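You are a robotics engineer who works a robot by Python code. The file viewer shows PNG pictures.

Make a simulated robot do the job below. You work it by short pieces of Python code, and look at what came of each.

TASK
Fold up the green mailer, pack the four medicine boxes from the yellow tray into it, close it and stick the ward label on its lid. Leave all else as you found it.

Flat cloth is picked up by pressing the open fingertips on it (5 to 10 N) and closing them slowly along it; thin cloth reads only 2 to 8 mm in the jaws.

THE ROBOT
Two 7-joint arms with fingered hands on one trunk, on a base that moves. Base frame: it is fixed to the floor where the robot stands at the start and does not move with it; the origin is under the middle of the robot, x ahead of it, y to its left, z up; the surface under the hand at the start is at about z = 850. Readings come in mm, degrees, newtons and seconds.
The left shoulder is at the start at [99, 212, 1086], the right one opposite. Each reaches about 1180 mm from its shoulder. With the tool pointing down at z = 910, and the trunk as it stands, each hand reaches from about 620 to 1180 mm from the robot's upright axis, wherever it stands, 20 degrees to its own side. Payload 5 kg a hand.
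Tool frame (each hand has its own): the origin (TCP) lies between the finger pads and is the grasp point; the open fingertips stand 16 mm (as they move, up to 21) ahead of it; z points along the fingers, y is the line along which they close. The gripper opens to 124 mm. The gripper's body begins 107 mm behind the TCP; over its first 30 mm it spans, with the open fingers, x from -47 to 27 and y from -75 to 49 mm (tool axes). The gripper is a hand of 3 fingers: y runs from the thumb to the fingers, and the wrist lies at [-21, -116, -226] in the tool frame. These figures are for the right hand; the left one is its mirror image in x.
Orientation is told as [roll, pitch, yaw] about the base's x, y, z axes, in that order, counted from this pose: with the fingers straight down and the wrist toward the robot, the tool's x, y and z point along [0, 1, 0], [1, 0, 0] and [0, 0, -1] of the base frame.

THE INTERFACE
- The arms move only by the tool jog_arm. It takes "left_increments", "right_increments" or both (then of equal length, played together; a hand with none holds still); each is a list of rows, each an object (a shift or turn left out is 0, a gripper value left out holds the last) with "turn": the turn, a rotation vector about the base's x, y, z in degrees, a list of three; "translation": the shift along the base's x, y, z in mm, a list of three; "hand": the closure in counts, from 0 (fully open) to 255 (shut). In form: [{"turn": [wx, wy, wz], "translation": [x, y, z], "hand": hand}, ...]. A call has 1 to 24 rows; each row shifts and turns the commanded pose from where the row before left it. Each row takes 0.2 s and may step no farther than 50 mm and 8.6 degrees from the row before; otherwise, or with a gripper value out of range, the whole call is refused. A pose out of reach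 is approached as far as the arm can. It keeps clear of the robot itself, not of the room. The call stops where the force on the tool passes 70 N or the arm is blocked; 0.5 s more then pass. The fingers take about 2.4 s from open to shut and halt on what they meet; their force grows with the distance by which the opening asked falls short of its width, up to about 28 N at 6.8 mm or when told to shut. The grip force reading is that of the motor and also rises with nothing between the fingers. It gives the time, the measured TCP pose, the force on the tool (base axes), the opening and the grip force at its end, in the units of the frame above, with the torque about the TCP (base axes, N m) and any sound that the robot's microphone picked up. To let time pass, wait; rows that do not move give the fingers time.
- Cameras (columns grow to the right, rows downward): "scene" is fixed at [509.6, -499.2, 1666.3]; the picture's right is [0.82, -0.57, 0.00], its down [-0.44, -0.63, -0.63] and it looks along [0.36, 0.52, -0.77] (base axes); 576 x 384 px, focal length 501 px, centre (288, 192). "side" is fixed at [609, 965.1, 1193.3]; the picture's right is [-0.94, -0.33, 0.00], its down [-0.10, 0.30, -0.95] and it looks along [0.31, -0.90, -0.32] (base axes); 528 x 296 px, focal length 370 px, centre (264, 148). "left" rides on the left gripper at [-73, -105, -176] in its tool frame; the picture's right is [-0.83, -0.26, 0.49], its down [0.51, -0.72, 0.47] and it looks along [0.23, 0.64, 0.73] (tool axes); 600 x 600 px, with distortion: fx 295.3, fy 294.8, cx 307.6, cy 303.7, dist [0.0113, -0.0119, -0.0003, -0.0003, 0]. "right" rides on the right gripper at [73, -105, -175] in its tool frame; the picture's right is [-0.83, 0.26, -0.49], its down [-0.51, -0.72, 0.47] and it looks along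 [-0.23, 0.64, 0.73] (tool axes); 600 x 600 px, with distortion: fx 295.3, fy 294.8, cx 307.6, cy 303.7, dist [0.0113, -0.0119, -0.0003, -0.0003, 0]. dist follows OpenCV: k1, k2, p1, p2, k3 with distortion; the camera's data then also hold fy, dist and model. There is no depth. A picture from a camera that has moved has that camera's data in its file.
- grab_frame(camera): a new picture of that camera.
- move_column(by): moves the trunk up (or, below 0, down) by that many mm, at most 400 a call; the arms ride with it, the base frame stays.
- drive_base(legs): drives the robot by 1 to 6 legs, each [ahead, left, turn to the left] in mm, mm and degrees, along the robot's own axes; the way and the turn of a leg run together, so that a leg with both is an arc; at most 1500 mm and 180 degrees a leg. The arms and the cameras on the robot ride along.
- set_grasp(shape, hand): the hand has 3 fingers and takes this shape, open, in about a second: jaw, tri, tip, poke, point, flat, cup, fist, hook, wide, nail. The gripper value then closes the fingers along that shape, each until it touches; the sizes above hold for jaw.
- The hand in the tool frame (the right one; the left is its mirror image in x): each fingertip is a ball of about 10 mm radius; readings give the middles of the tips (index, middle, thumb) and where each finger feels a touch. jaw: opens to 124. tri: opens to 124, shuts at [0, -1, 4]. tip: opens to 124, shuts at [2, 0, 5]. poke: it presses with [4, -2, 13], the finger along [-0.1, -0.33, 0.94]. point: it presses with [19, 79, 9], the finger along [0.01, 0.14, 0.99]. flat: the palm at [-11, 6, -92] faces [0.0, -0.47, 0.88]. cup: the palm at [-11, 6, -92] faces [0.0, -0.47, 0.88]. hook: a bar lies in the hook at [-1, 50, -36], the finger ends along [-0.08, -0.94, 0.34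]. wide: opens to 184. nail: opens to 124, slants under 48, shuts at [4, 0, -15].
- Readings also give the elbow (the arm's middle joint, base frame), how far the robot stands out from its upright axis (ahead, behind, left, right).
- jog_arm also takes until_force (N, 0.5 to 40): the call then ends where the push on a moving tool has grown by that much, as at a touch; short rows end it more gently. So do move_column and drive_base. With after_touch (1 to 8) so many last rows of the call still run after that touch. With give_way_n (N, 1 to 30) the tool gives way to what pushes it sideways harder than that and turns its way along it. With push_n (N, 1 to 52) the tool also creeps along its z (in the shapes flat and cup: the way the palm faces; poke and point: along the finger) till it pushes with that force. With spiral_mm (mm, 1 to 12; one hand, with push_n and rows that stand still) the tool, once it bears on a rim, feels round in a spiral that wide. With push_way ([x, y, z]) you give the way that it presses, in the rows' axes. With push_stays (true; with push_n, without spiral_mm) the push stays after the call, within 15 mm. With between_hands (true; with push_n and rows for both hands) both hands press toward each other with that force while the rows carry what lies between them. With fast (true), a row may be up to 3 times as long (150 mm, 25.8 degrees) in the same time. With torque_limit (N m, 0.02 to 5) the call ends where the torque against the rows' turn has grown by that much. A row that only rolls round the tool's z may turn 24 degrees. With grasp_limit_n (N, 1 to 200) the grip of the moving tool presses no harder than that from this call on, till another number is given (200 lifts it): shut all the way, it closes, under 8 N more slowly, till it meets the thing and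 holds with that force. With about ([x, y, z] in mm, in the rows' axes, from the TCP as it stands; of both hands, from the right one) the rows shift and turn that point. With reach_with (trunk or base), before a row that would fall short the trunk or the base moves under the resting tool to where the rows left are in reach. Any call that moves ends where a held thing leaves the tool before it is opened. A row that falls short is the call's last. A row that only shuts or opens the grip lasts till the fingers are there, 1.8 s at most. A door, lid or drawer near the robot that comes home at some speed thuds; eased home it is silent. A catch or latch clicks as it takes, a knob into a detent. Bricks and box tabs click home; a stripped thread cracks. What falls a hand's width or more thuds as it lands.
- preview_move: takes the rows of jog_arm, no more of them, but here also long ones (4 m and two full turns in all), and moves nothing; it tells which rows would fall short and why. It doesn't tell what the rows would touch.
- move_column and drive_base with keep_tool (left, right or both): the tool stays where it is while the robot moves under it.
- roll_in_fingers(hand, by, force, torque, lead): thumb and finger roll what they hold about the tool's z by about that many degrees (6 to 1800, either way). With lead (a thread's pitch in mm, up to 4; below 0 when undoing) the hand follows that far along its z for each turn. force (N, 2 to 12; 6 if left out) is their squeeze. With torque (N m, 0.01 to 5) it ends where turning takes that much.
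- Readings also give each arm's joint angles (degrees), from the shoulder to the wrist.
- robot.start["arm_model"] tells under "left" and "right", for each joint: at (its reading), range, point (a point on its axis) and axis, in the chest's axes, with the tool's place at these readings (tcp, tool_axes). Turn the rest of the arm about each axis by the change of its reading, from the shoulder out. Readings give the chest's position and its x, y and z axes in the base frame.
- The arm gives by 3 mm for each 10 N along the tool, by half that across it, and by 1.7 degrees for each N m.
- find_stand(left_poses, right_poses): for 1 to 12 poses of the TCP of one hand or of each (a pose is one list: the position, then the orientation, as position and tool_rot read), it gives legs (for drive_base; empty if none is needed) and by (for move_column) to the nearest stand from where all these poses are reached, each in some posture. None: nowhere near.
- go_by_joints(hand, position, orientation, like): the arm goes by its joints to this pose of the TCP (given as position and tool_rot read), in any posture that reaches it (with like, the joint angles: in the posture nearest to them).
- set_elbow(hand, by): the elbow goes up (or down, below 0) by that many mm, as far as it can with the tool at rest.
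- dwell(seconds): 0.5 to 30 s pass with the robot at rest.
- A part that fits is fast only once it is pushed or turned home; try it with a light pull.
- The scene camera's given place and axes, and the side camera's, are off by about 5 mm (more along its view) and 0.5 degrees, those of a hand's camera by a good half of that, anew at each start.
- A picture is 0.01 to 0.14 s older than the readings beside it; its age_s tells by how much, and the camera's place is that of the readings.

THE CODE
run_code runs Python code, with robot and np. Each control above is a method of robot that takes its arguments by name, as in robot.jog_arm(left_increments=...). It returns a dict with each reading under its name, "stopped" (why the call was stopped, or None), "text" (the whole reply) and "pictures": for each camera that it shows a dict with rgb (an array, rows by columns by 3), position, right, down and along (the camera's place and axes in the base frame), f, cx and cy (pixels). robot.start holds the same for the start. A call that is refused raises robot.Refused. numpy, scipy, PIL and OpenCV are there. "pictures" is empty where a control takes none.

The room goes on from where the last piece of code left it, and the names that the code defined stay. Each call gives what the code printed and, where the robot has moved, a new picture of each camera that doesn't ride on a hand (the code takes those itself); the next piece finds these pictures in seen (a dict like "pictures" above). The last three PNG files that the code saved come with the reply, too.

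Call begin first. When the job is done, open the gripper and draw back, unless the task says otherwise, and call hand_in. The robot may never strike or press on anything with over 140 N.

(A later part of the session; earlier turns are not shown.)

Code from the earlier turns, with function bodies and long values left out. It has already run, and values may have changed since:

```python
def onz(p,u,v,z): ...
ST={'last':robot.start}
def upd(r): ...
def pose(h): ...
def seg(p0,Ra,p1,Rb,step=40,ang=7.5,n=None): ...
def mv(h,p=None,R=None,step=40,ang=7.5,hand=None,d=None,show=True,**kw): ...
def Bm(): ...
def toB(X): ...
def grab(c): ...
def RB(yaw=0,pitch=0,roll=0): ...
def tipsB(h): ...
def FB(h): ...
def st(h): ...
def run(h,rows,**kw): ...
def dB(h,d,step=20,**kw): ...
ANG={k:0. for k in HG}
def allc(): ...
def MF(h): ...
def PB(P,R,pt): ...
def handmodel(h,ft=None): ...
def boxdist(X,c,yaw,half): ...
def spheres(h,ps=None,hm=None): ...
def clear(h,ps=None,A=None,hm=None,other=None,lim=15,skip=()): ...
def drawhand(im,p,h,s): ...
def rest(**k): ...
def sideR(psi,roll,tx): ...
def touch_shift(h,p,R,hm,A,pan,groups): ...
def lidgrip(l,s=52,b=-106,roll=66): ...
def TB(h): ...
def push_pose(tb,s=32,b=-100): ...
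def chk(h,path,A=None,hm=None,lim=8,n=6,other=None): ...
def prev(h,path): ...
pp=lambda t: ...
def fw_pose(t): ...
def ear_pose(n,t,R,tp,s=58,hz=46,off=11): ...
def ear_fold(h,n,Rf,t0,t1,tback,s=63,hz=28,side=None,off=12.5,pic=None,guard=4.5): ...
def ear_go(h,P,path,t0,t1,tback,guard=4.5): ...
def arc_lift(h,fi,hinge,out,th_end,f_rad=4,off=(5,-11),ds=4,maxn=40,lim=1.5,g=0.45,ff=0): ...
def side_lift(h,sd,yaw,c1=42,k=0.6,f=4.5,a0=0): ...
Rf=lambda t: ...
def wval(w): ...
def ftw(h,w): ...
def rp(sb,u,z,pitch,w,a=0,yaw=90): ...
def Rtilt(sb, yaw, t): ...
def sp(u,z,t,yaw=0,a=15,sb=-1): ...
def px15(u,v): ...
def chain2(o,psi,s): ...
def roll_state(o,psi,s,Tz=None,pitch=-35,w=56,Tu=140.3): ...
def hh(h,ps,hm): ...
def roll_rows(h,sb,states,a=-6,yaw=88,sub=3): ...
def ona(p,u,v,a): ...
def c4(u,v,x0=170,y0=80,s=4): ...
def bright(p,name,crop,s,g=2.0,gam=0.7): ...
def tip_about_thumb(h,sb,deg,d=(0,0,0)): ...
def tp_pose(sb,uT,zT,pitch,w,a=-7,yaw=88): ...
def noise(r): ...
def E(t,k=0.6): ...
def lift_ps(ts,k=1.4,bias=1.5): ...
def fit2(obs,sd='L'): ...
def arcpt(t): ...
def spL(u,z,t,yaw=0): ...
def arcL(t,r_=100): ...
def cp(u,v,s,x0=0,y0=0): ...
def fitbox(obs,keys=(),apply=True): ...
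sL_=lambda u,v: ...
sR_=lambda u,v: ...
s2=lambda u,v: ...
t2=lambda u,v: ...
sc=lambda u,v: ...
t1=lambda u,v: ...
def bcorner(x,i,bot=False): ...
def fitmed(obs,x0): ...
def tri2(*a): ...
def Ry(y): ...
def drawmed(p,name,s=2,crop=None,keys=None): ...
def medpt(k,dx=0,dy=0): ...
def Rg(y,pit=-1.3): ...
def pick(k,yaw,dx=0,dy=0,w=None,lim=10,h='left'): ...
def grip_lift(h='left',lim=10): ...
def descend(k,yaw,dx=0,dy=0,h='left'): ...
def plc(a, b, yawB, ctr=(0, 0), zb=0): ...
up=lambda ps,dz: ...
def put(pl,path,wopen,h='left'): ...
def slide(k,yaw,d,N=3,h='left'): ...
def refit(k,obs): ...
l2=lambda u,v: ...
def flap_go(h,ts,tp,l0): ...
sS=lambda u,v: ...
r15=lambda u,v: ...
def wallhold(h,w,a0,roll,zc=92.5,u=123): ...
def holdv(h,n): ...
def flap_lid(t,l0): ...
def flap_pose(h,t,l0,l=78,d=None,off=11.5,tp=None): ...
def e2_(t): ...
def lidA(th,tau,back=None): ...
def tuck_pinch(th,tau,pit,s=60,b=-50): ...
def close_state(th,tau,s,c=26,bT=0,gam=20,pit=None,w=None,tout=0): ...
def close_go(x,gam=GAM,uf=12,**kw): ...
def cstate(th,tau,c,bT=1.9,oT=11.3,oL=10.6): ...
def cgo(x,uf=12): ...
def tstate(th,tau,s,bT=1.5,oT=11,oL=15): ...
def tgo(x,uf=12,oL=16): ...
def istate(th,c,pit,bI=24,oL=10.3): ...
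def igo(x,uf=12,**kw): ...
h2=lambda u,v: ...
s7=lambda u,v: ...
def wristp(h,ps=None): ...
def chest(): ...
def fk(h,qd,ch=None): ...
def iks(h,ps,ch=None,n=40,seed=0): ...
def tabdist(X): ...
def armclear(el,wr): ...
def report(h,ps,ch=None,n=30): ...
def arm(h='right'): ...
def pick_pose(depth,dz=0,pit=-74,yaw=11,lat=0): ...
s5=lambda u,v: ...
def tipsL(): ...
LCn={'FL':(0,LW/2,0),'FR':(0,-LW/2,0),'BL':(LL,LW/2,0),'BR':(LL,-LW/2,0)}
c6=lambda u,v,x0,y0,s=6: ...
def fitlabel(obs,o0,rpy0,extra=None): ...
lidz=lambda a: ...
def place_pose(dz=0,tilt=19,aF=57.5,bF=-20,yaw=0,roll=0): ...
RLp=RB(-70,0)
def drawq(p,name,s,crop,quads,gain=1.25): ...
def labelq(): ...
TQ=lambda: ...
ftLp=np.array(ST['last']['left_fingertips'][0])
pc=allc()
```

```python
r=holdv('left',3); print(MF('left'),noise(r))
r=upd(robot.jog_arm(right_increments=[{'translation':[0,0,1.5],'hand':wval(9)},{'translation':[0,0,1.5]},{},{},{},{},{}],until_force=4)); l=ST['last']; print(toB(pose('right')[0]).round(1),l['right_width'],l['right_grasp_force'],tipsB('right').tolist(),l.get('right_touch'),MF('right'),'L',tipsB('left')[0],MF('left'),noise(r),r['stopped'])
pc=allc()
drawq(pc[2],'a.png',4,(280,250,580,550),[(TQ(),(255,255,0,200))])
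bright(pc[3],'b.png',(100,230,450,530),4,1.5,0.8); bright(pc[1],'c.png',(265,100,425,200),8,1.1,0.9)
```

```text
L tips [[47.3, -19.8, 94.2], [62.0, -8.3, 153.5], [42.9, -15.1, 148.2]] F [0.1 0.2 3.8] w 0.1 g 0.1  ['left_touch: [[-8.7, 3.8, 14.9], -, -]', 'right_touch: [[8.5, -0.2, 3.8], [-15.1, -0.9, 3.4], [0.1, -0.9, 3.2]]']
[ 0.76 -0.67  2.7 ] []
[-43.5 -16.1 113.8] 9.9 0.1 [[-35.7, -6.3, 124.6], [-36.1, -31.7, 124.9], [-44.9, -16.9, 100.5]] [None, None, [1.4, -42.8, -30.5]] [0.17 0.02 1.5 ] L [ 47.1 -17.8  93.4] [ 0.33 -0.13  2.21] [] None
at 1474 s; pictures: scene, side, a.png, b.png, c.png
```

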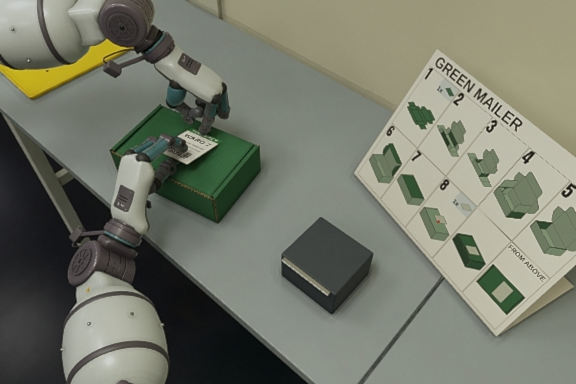

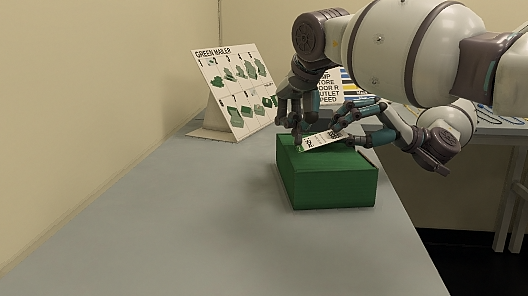

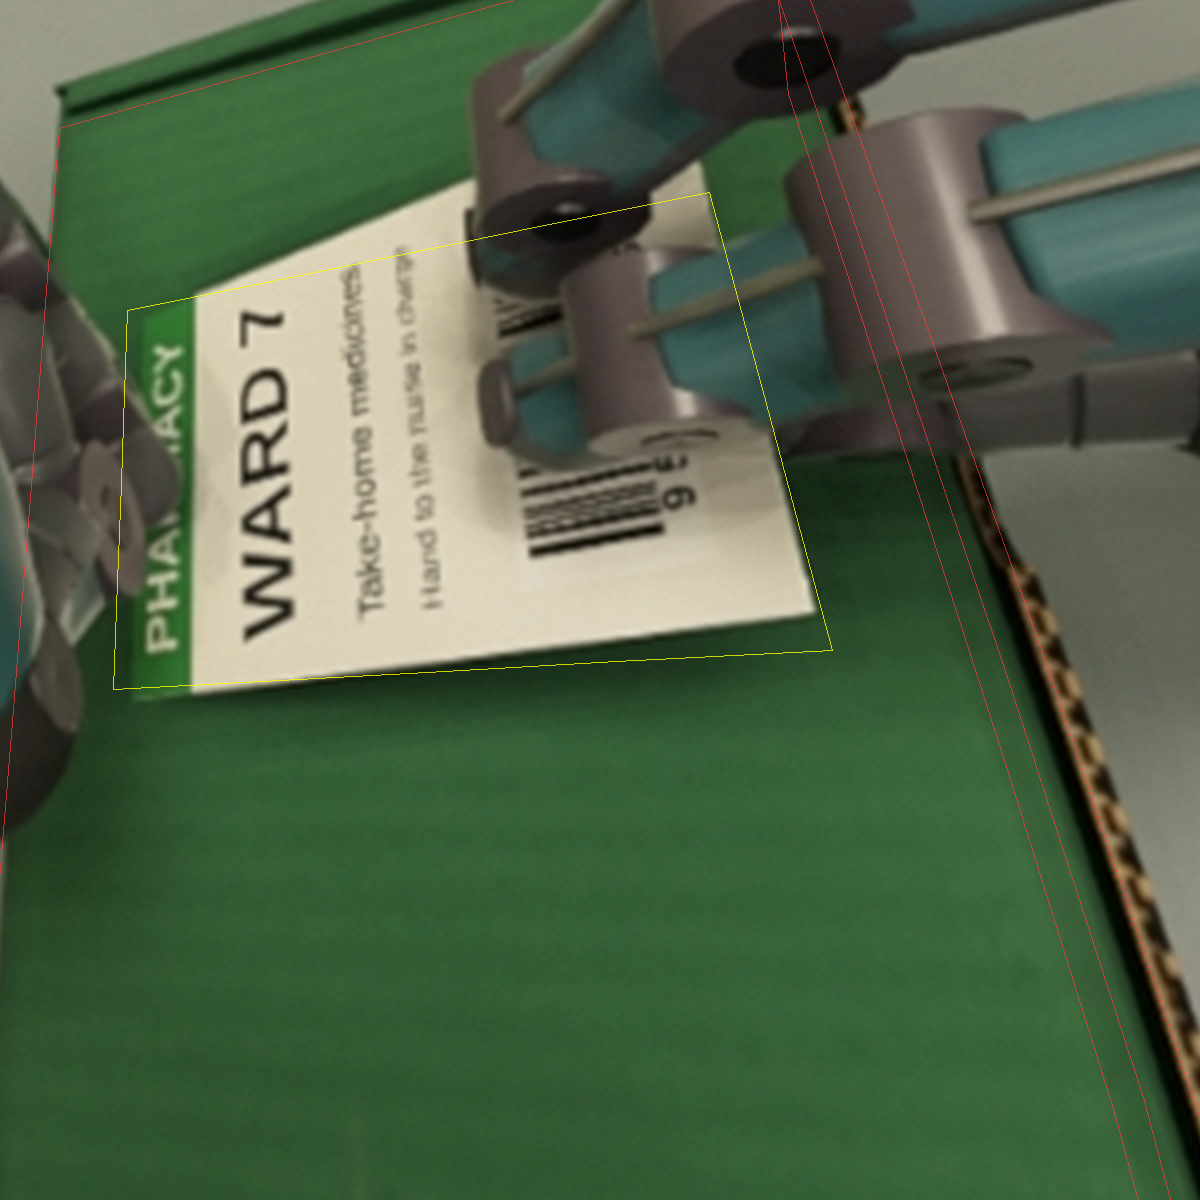

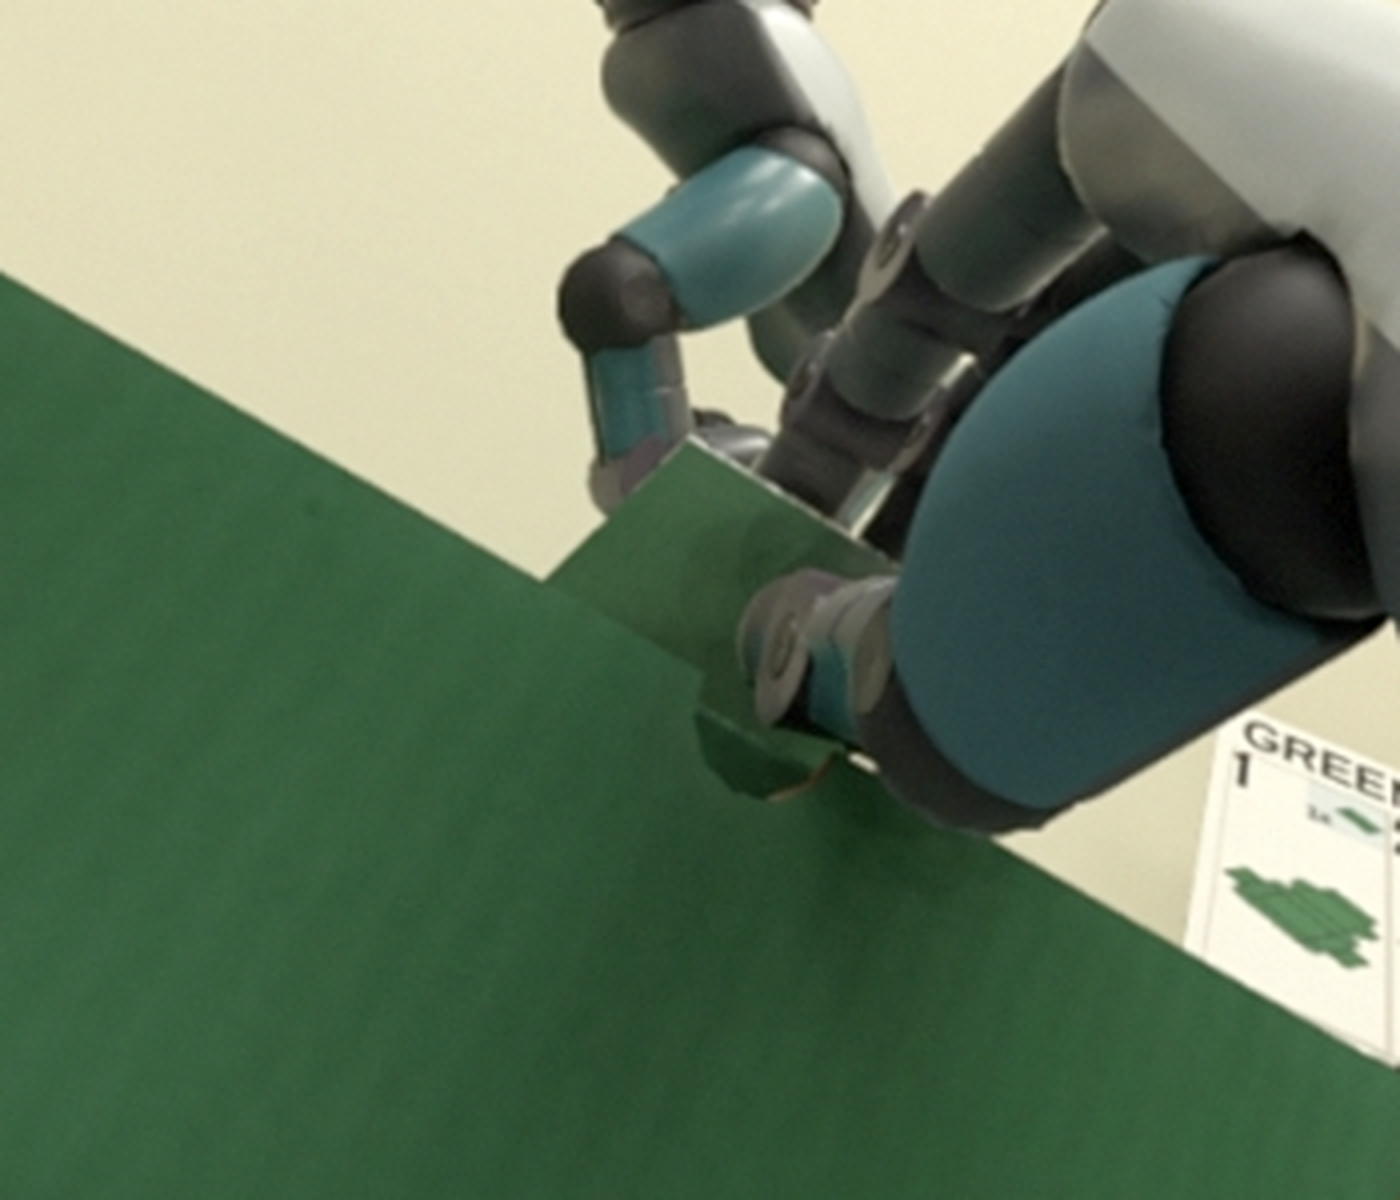

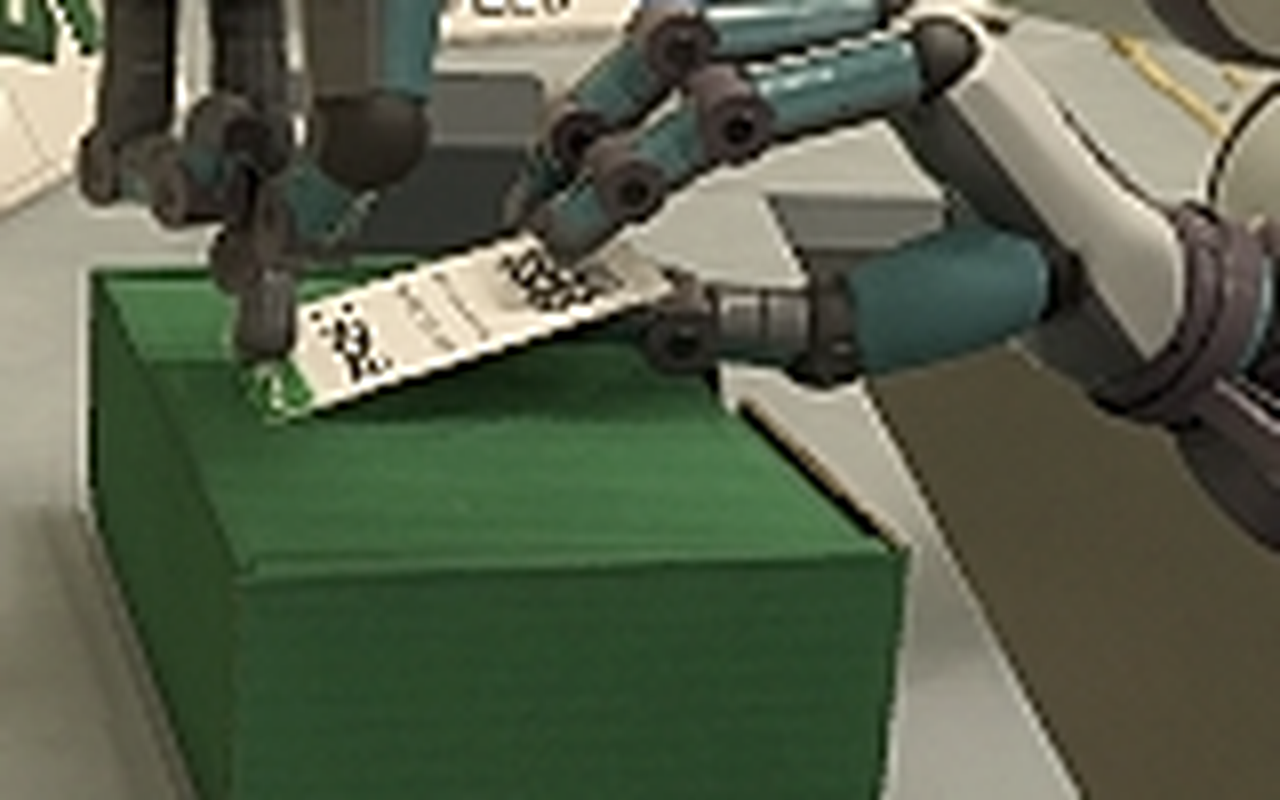

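```python
r=run('right',[{'translation':[0,0,1.5]}]*2+[{}]*3); print(MF('right'),ST['last'].get('right_touch'))
for k in range(4):
    r=run('right',[{'translation':list(Bm()@np.array([-2,0,0]))}]*5+[{}]*3,until_force=3); l=ST['last']
    print(tipsB('right')[2],l.get('right_touch'),MF('right'),'L',tipsB('left')[0],MF('left'),noise(r),r['stopped'])
    if r['stopped']: break
pc=allc()
drawq(pc[2],'a.png',4,(280,250,580,550),[(TQ(),(255,255,0,200))])
drawq(pc[0],'b.png',7,(120,85,270,215),[(TQ(),(255,255,0,200))]); bright(pc[1],'c.png',(265,100,425,200),8,1.1,0.9)
```

```text
[-0.06 -0.03 -0.06] None
[-52.6 -15.6 100.5] None [ 0.18  0.13 -0.04] L [ 47.9 -18.1  92.3] [ 0.42 -0.07  2.59] [] None
[-63.7 -16.7  99.1] None [-0.07 -0.27 -0.02] L [ 45.8 -11.7  92. ] [ 0.15 -0.05  0.93] [] None
[-73.2 -16.2 100.1] None [-0.04 -0.04 -0.19] L [ 48.9 -20.   91.4] [0.11 0.38 3.02] [] None
[-81.2 -17.4  99.1] None [-0.07  0.15 -0.16] L [ 47.4 -19.5  91.2] [ 0.19 -0.12  1.95] [] None
at 1484 s; pictures: scene, side, a.png, b.png, c.png
```

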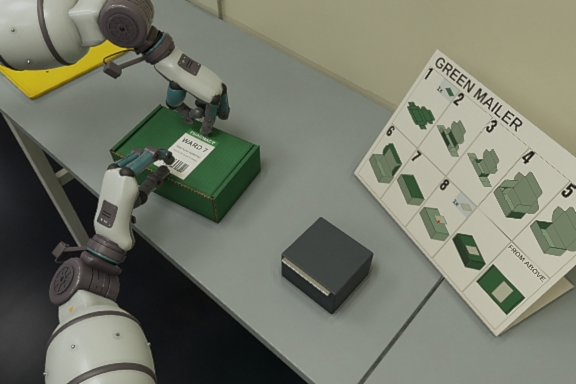

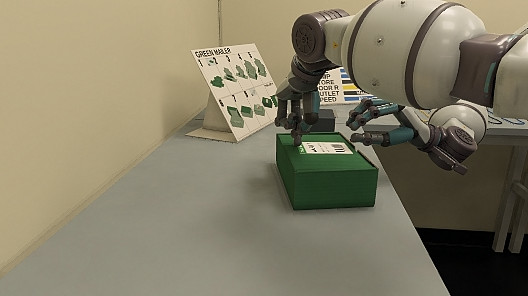

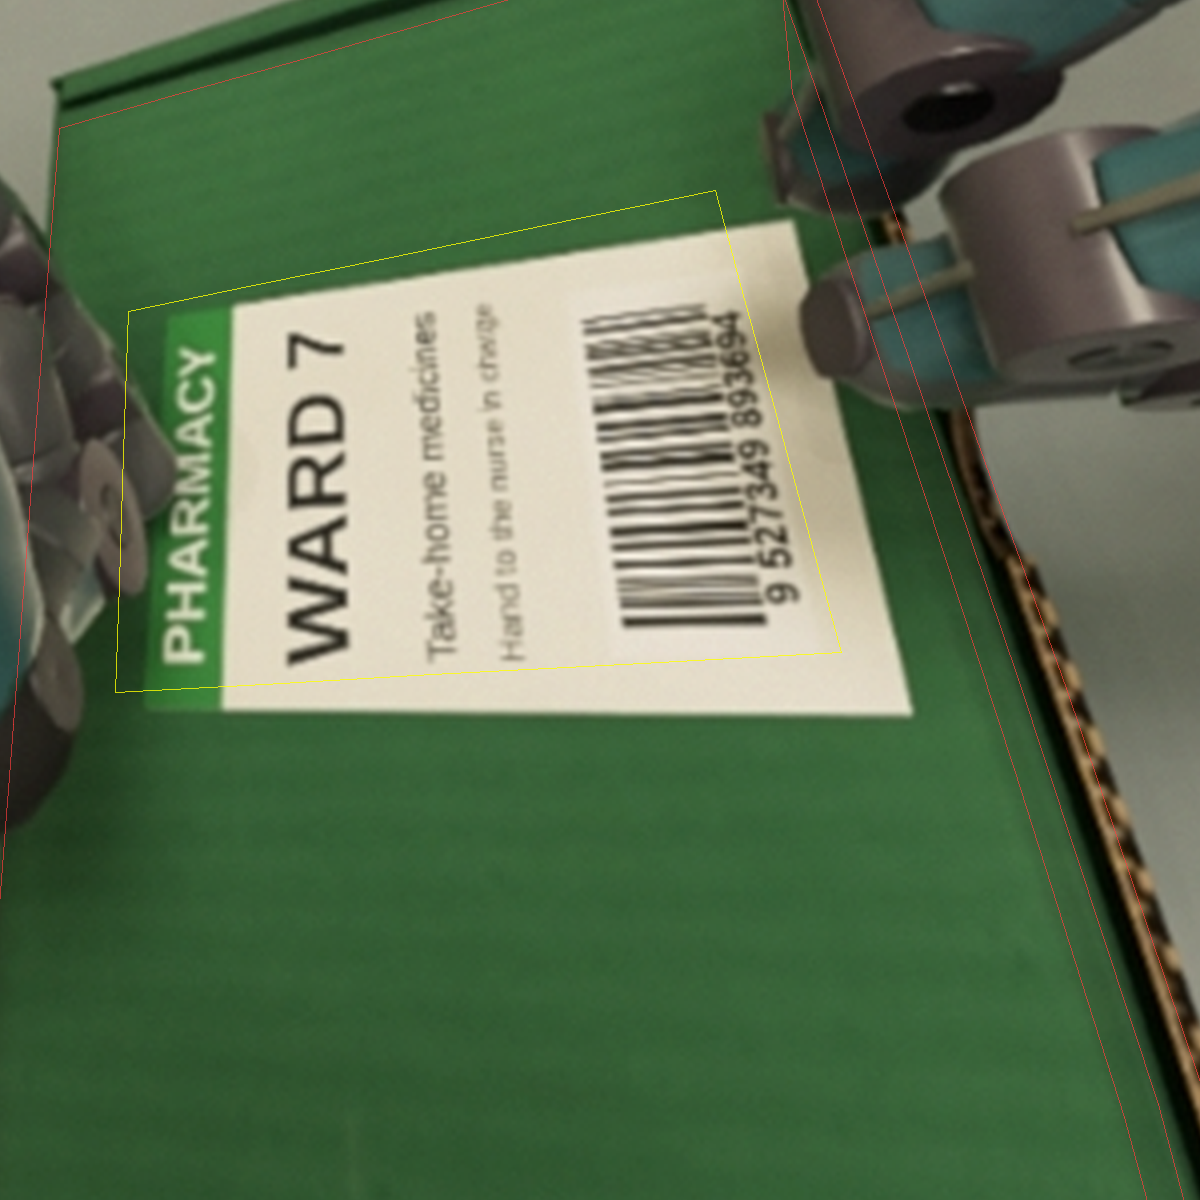

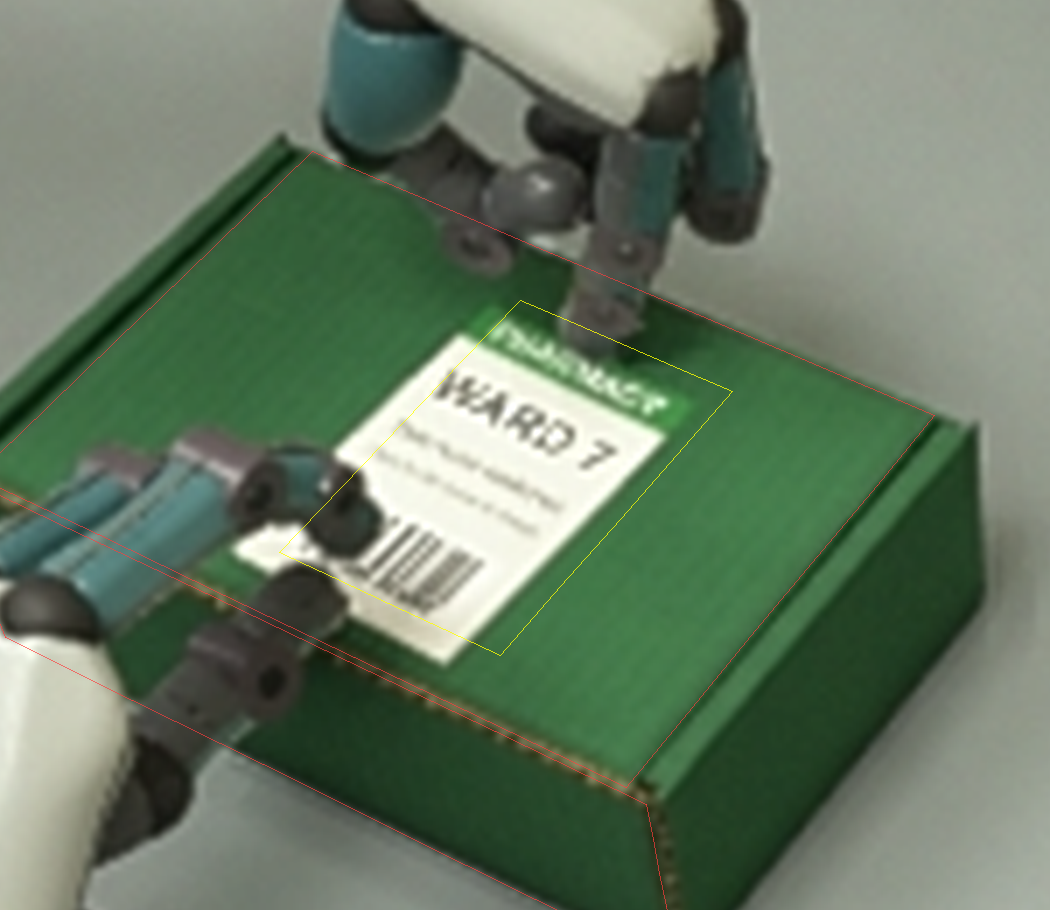

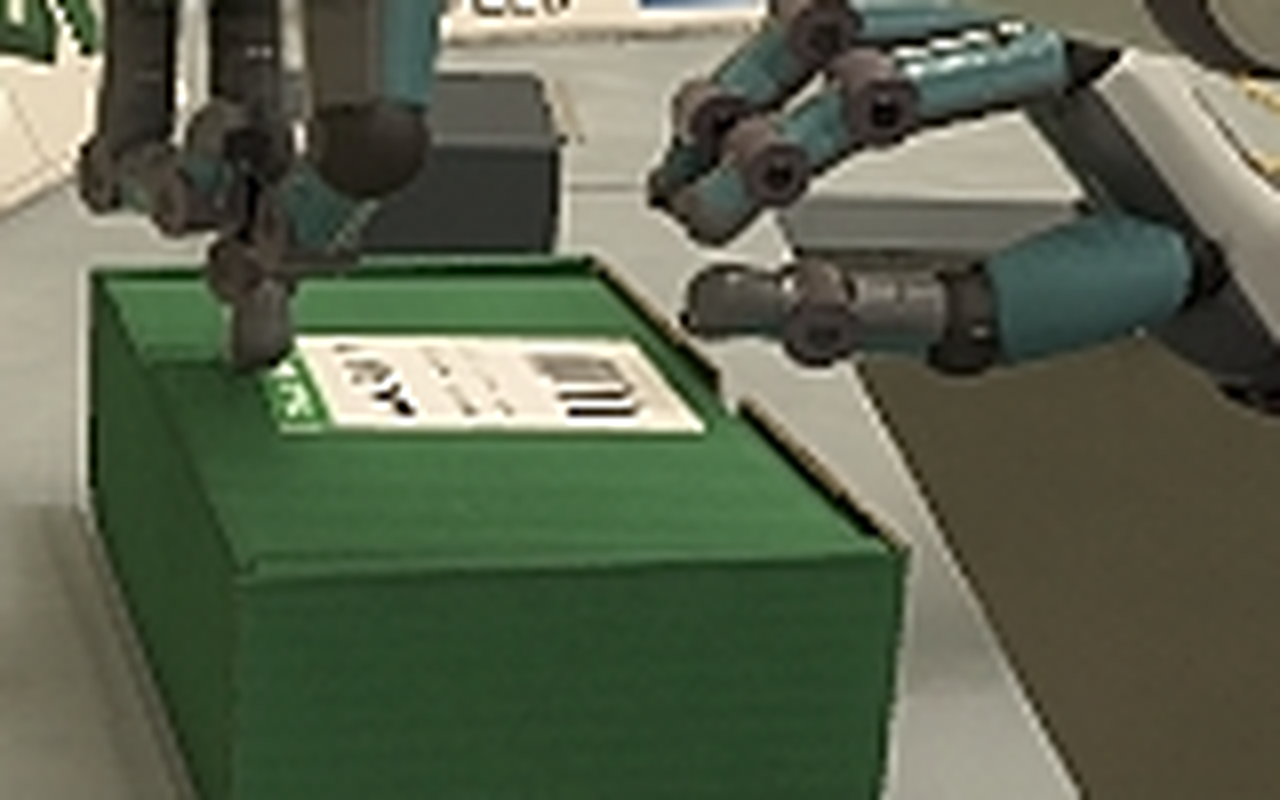

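```python
r=run('left',[{'translation':[0,0,3]}]*3+[{'translation':[0,0,15]}]*4); st('left')
r=dB('right',[-50,0,25])
pc=allc(); pLa=pc[2]
drawq(pc[2],'a.png',4,(300,260,600,600),[(TQ(),(255,255,0,200))])
drawq(pc[0],'b.png',6,(100,85,280,245),[(TQ(),(255,255,0,200))])
```

```text
L tips [[48.6, -18.7, 158.8], [62.3, -7.5, 217.9], [43.2, -14.3, 212.6]] F [ 0.1 -0.4 -0.2] w 0.1 g 0.1  []
R tips [[-123.7, -6.7, 151.2], [-123.4, -30.4, 152.6], [-130.9, -17.9, 123.0]] F [-0.7 -0.1  0.2] w 9.9 g 0.0  []
at 1487 s; pictures: scene, side, a.png, b.png
```

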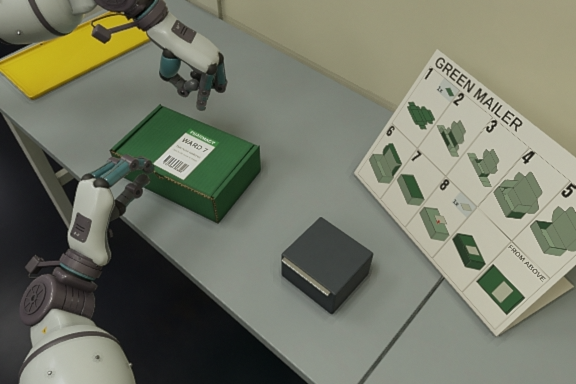

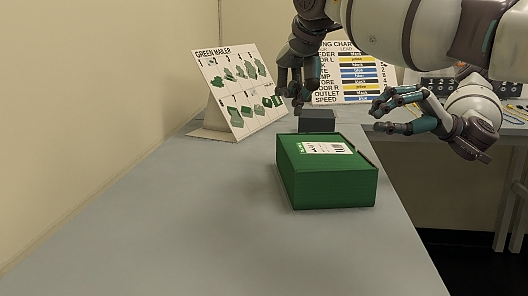

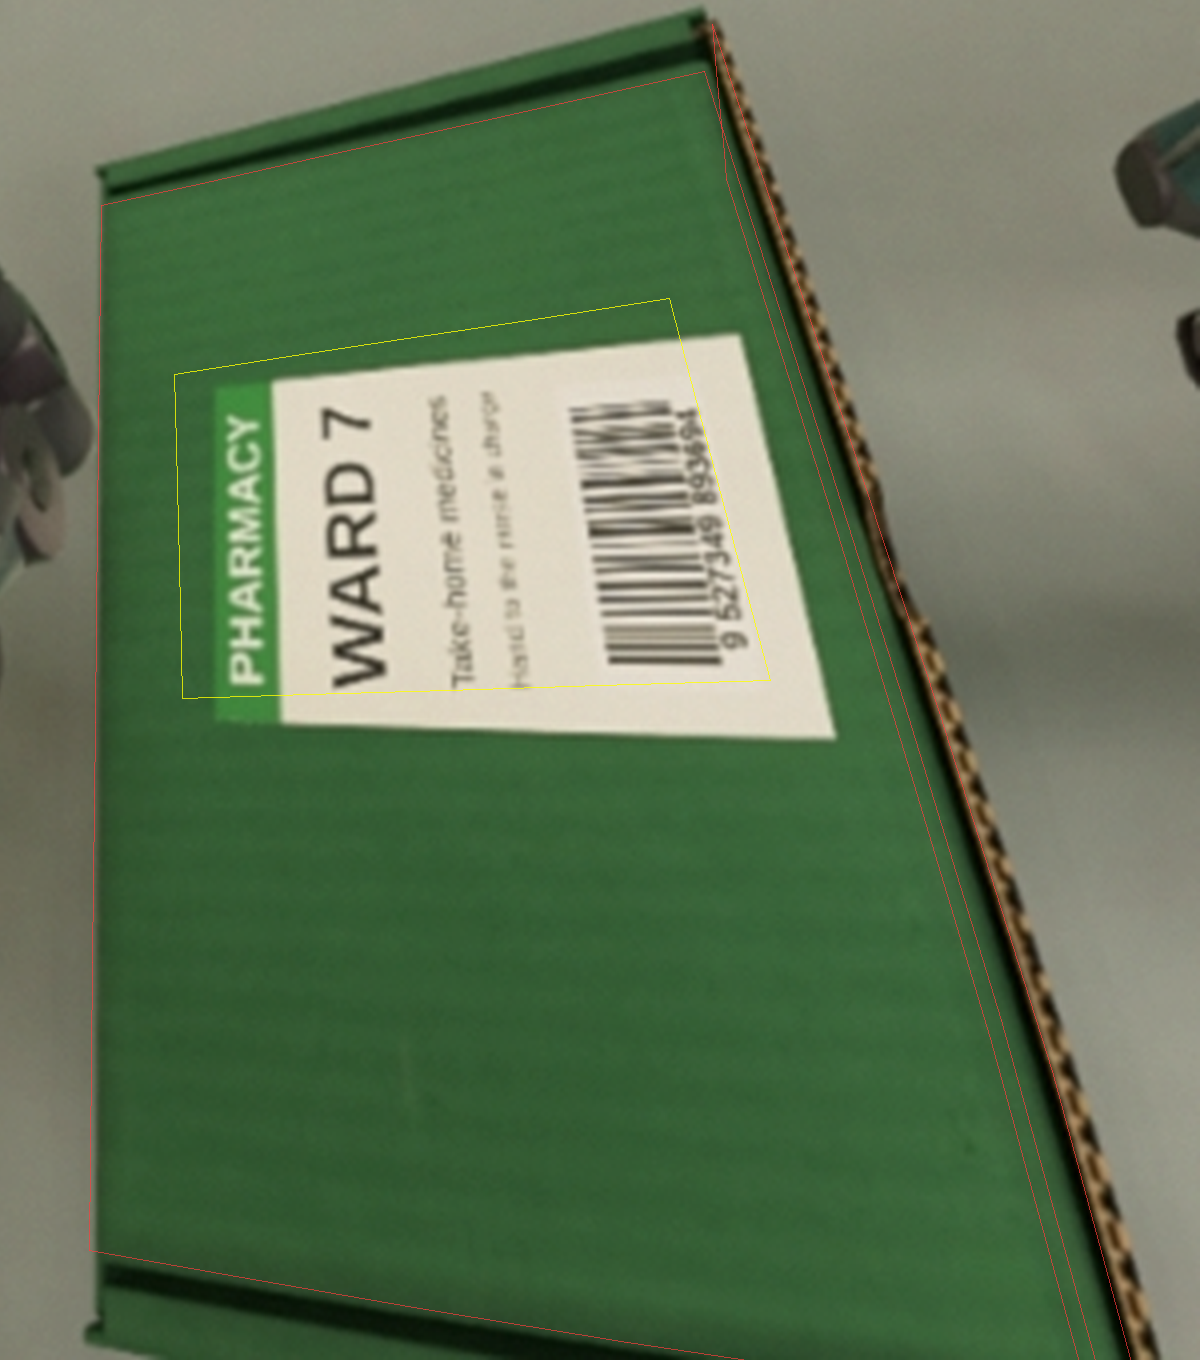

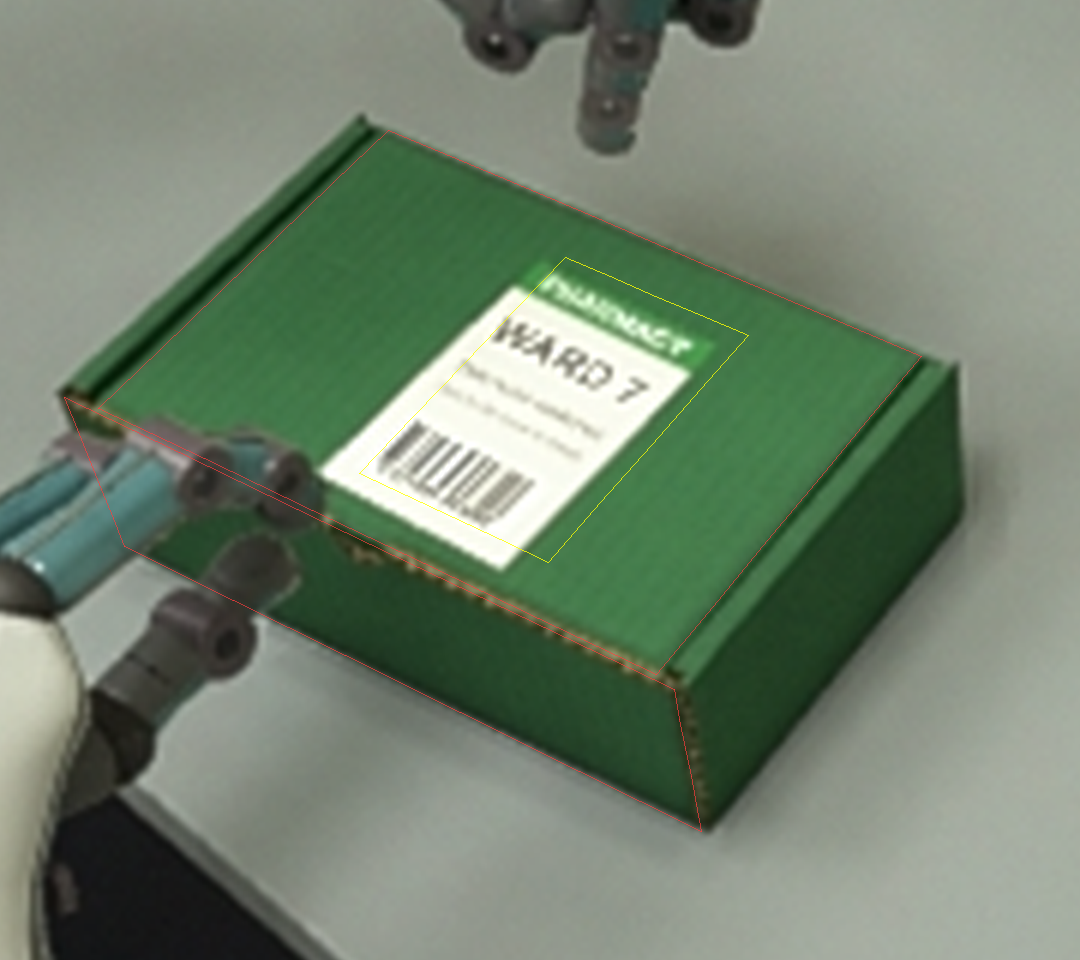

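```python
def onlid(p,uv,dz=0.5):
    z=79
    for _ in range(3):
        P=toB(onz(p,*uv,850+z)); z=lidz(P[0])+dz
    return P
def meas(p,pts,x0,y0,s):
    Q={k:onlid(p,c6(*v,x0,y0,s)) for k,v in pts.items()}
    print({k:v[:2].round(1).tolist() for k,v in Q.items()})
    if all(k in Q for k in LCn):
        c=np.mean([Q[k] for k in LCn],0); d=(Q['BL']+Q['BR']-Q['FL']-Q['FR'])/2; e=(Q['BL']+Q['FL']-Q['BR']-Q['FR'])/2
        print(' centre',c[:2].round(1),'yaw',np.degrees(np.arctan2(d[1],d[0])).round(1),'size',np.linalg.norm(d).round(1),np.linalg.norm(e).round(1))
    return Q
meas(pLa,{'BR':(214,386),'BL':(214,719),'FL':(837,739),'FR':(739,333),'lidBR':(106,198),'lidBL':(104,1260),'lidFR':(706,62),'notchR':(880,495),'notchL':(900,590)},300,260,4)
meas(pc[0],{'BL':(537,261),'BR':(714,343),'FR':(503,570),'FL':(316,474),'lidBL':(378,130),'lidBR':(919,358),'lidFR':(662,668)},100,85,6);
```

```text
{'BR': [46.7, -53.4], 'BL': [50.0, 23.0], 'FL': [-64.8, 28.6], 'FR': [-68.0, -48.2], 'lidBR': [76.9, -115.4], 'lidBL': [75.4, 115.1], 'lidFR': [-77.3, -115.6], 'notchR': [-82.7, -12.7], 'notchL': [-81.0, 4.4]}
 centre [ -9.  -12.5] yaw -2.7 size 114.9 76.6
{'BL': [50.6, 25.5], 'BR': [48.5, -50.8], 'FR': [-67.2, -48.2], 'FL': [-64.7, 30.3], 'lidBL': [76.2, 115.9], 'lidBR': [76.9, -115.6], 'lidFR': [-74.6, -115.6]}
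 centre [ -8.2 -10.8] yaw -1.8 size 115.7 77.4
at 1487 s; pictures: none, as the robot has not moved
```

```python
r=mv('left',*PB([-7,-12,96],RLp,ftLp),show=False,step=15,until_force=2); st('left'); print(hh('left',pose('left'),handmodel('left')))
for k in range(12):
    r=run('left',[{'translation':[0,0,-0.5]}]*2+[{}]*4,until_force=2); l=ST['last']; print(tipsB('left')[0],MF('left'),l.get('left_touch'),noise(r),r['stopped'])
    if r['stopped'] or MF('left')[2]>0.6 or l.get('left_touch'): break
pb=grab('scene')
r=run('left',[{'translation':list(Bm()@np.array([0.75,-0.75,0]))}]*8+[{}]*3,push_n=1,push_way=[0,0,-1]); l=ST['last']; print(tipsB('left')[0],MF('left'),l.get('left_touch'),noise(r),r['stopped'])
pc=allc()
drawq(pc[2],'a.png',4,(200,250,540,590),[(TQ(),(255,255,0,200))])
drawq(pc[0],'b.png',6,(100,85,280,245),[(TQ(),(255,255,0,200))])
```

```text
L tips [[-6.5, -11.1, 97.7], [7.1, 0.1, 156.8], [-11.9, -6.9, 151.5]] F [-0.   0.2  0.4] w 0.1 g 0.0  []
(83, np.str_('th2'), np.str_('idx3'))
[ -7.5 -12.   95.6] [-0.04 -0.06 -0.02] None [] None
[ -5.7 -12.6  96.4] [-0.25 -0.03  0.09] None [] None
[ -6.3 -11.1  93.6] [-0.06  0.45  0.31] None [] None
[ -5.8 -12.6  93. ] [ 0.36 -0.04  0.12] None [] None
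[ -5.9 -11.8  92.1] [ 0.06  0.13 -0.11] None [] None
[ -6.1 -11.1  90.7] [-0.34  0.08  0.17] None [] None
[ -5.2 -13.5  89.9] [-0.02  0.19  0.73] [[-7.4, 6.3, 15.3], None, None] [] None
[ -0.7 -20.2  88.2] [ 0.25 -0.15  1.4 ] [[-7.7, 6.1, 15.7], None, None] [] None
at 1504 s; pictures: scene, side, a.png, b.png
```

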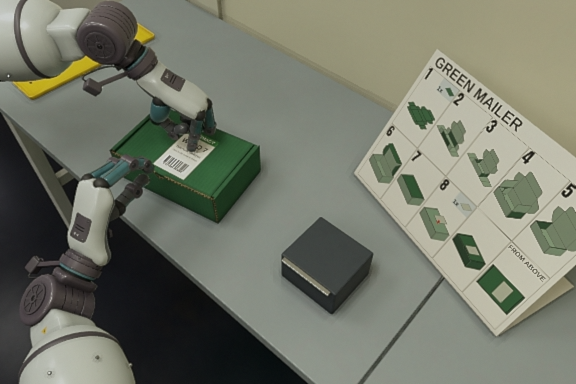

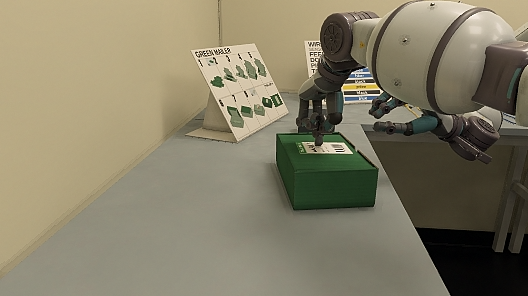

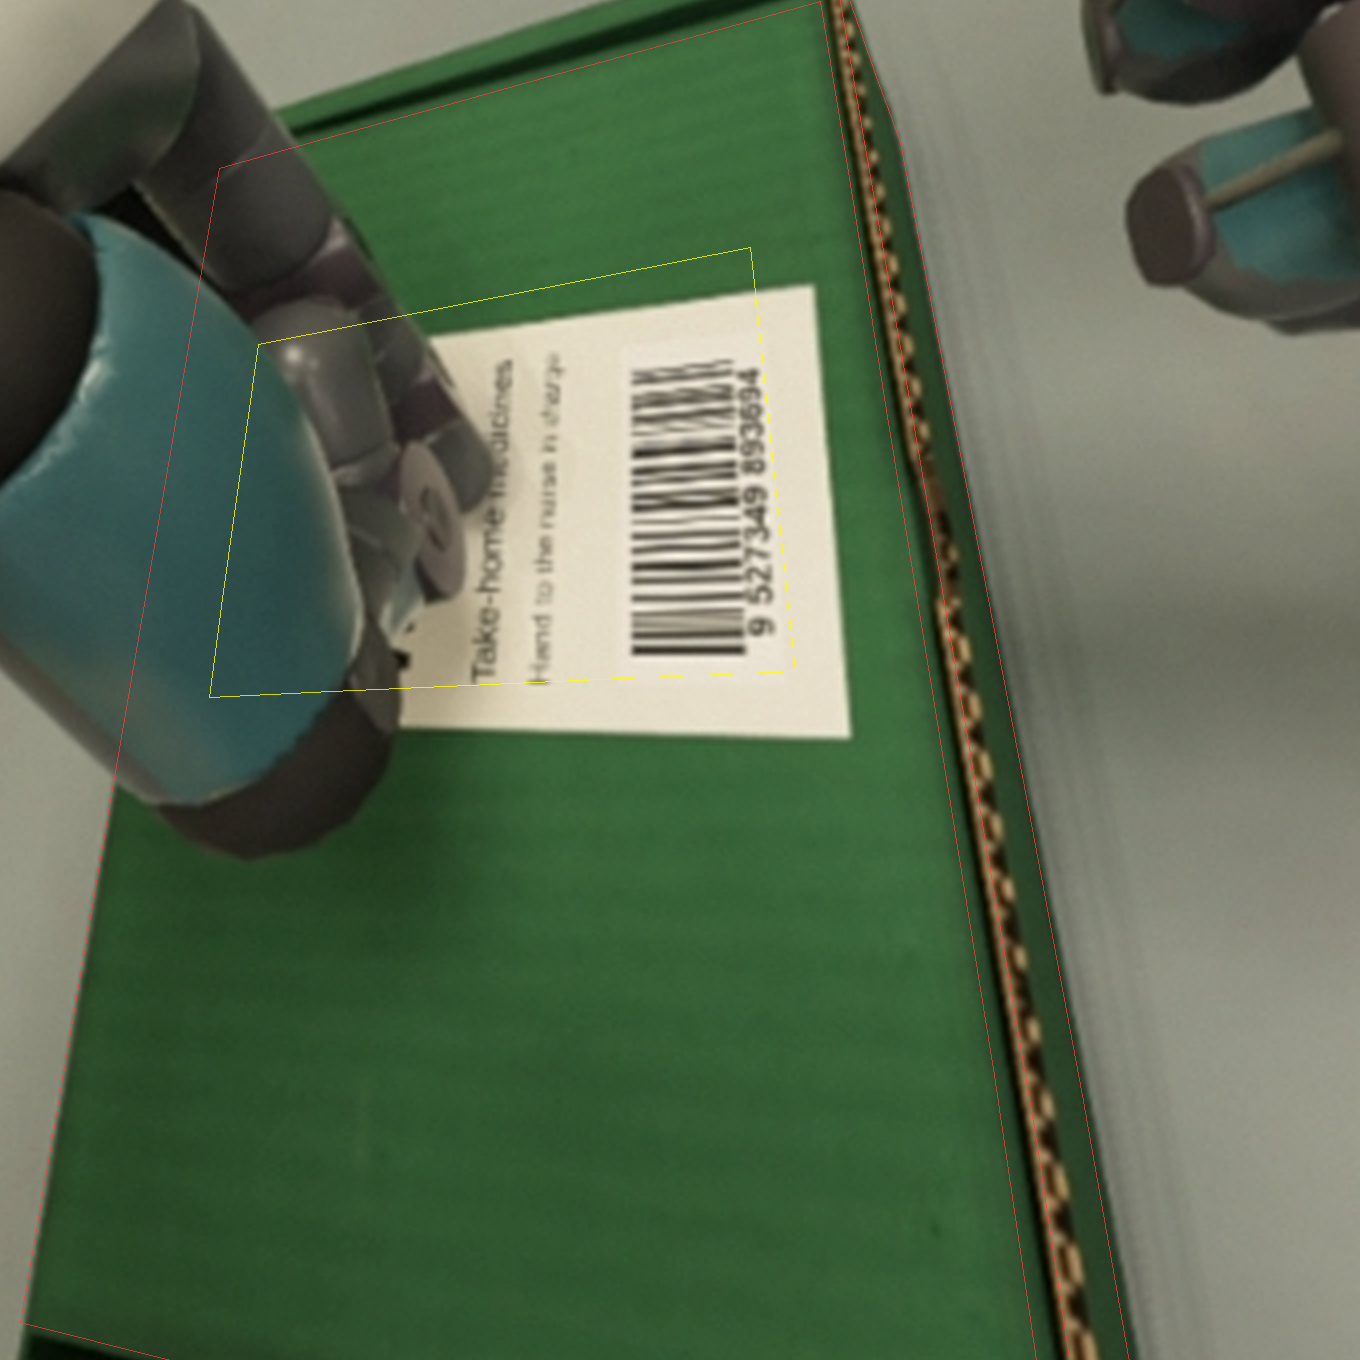

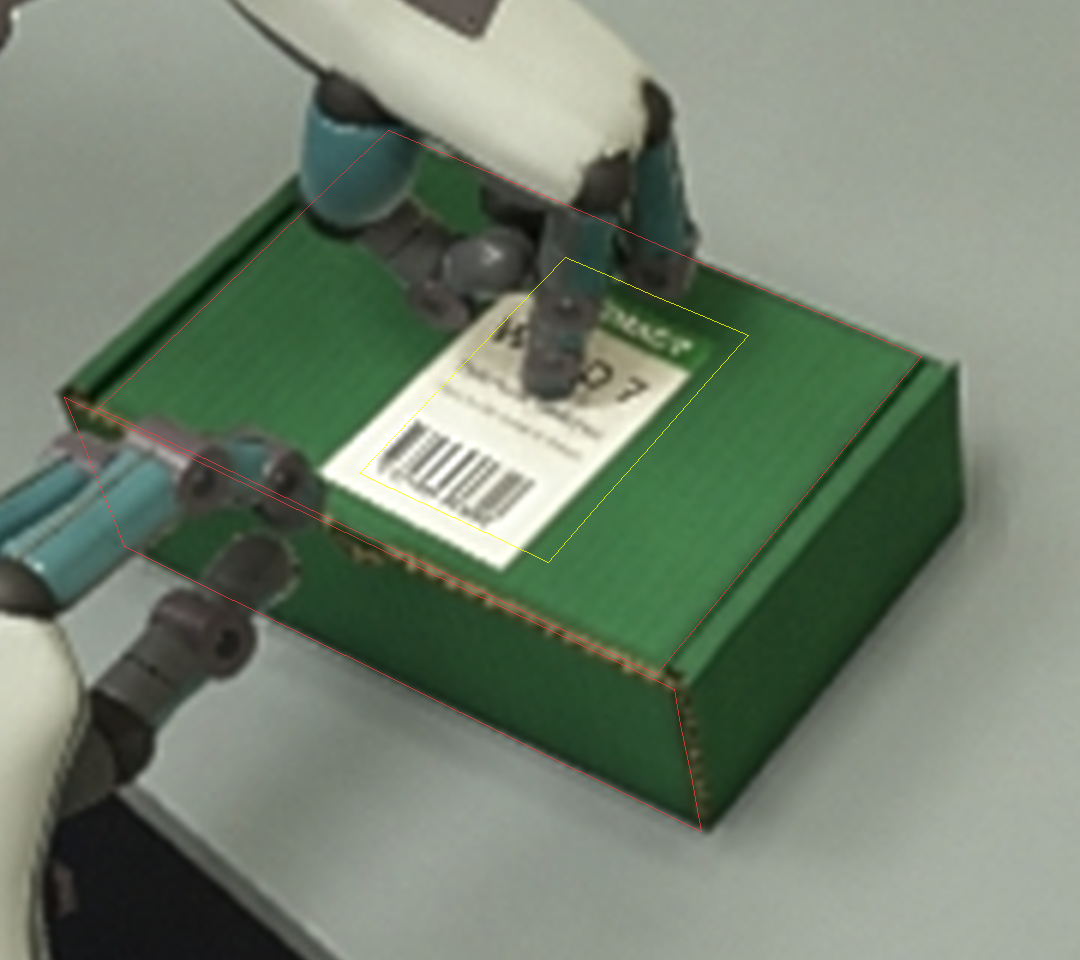

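```python
r=run('left',[{'translation':[0,0,4]}]*5)
RLq=RB(-70,-35); ps=PB([-9,-12,103],RLq,ftLp); hmL=handmodel('left')
print(hh('left',ps,hmL),clear('left',PB([-9,-12,88],RLq,ftLp),ANG,hmL,lim=20))
if prev('left',[pose('left'),ps]):
    r=run('left',seg(*pose('left'),*up(ps,8),10,5),until_force=3); r=mv('left',*ps,show=False,step=5,until_force=2); st('left'); arm('left')
pc=allc(); bright(pc[1],'c.png',(265,80,425,200),8,1.1,0.9); bright(pc[3],'b.png',(50,250,400,500),4,1.5,0.8)
drawq(pc[0],'a.png',6,(100,65,280,245),[(TQ(),(255,255,0,200))])
```

```text
(84, np.str_('th3'), np.str_('idx3')) {('th2', 'lid'): 9.0, ('idx3', 'lid'): -1.0, ('th1', 'lid'): 18.0, ('idx2', 'lid'): 19.0, ('th3', 'lid'): 10.0}
every row is in reach
L tips [[-9.0, -12.8, 103.5], [-5.8, 29.1, 148.7], [-23.9, 19.4, 144.3]] F [-0.9  0.3 -0.1] w 0.1 g 0.1  []
 tcp [750.5, 184.1, 956.0] [0.0, -35.0, -44.9] elbow [ 224.  575. 1052.] wrist [ 606.  358. 1075.] clr (134, 691) q [60.0, 36.0, -56.0, 97.0, 80.0, -26.0, -27.0] None
at 1509 s; pictures: scene, side, c.png, b.png, a.png
```

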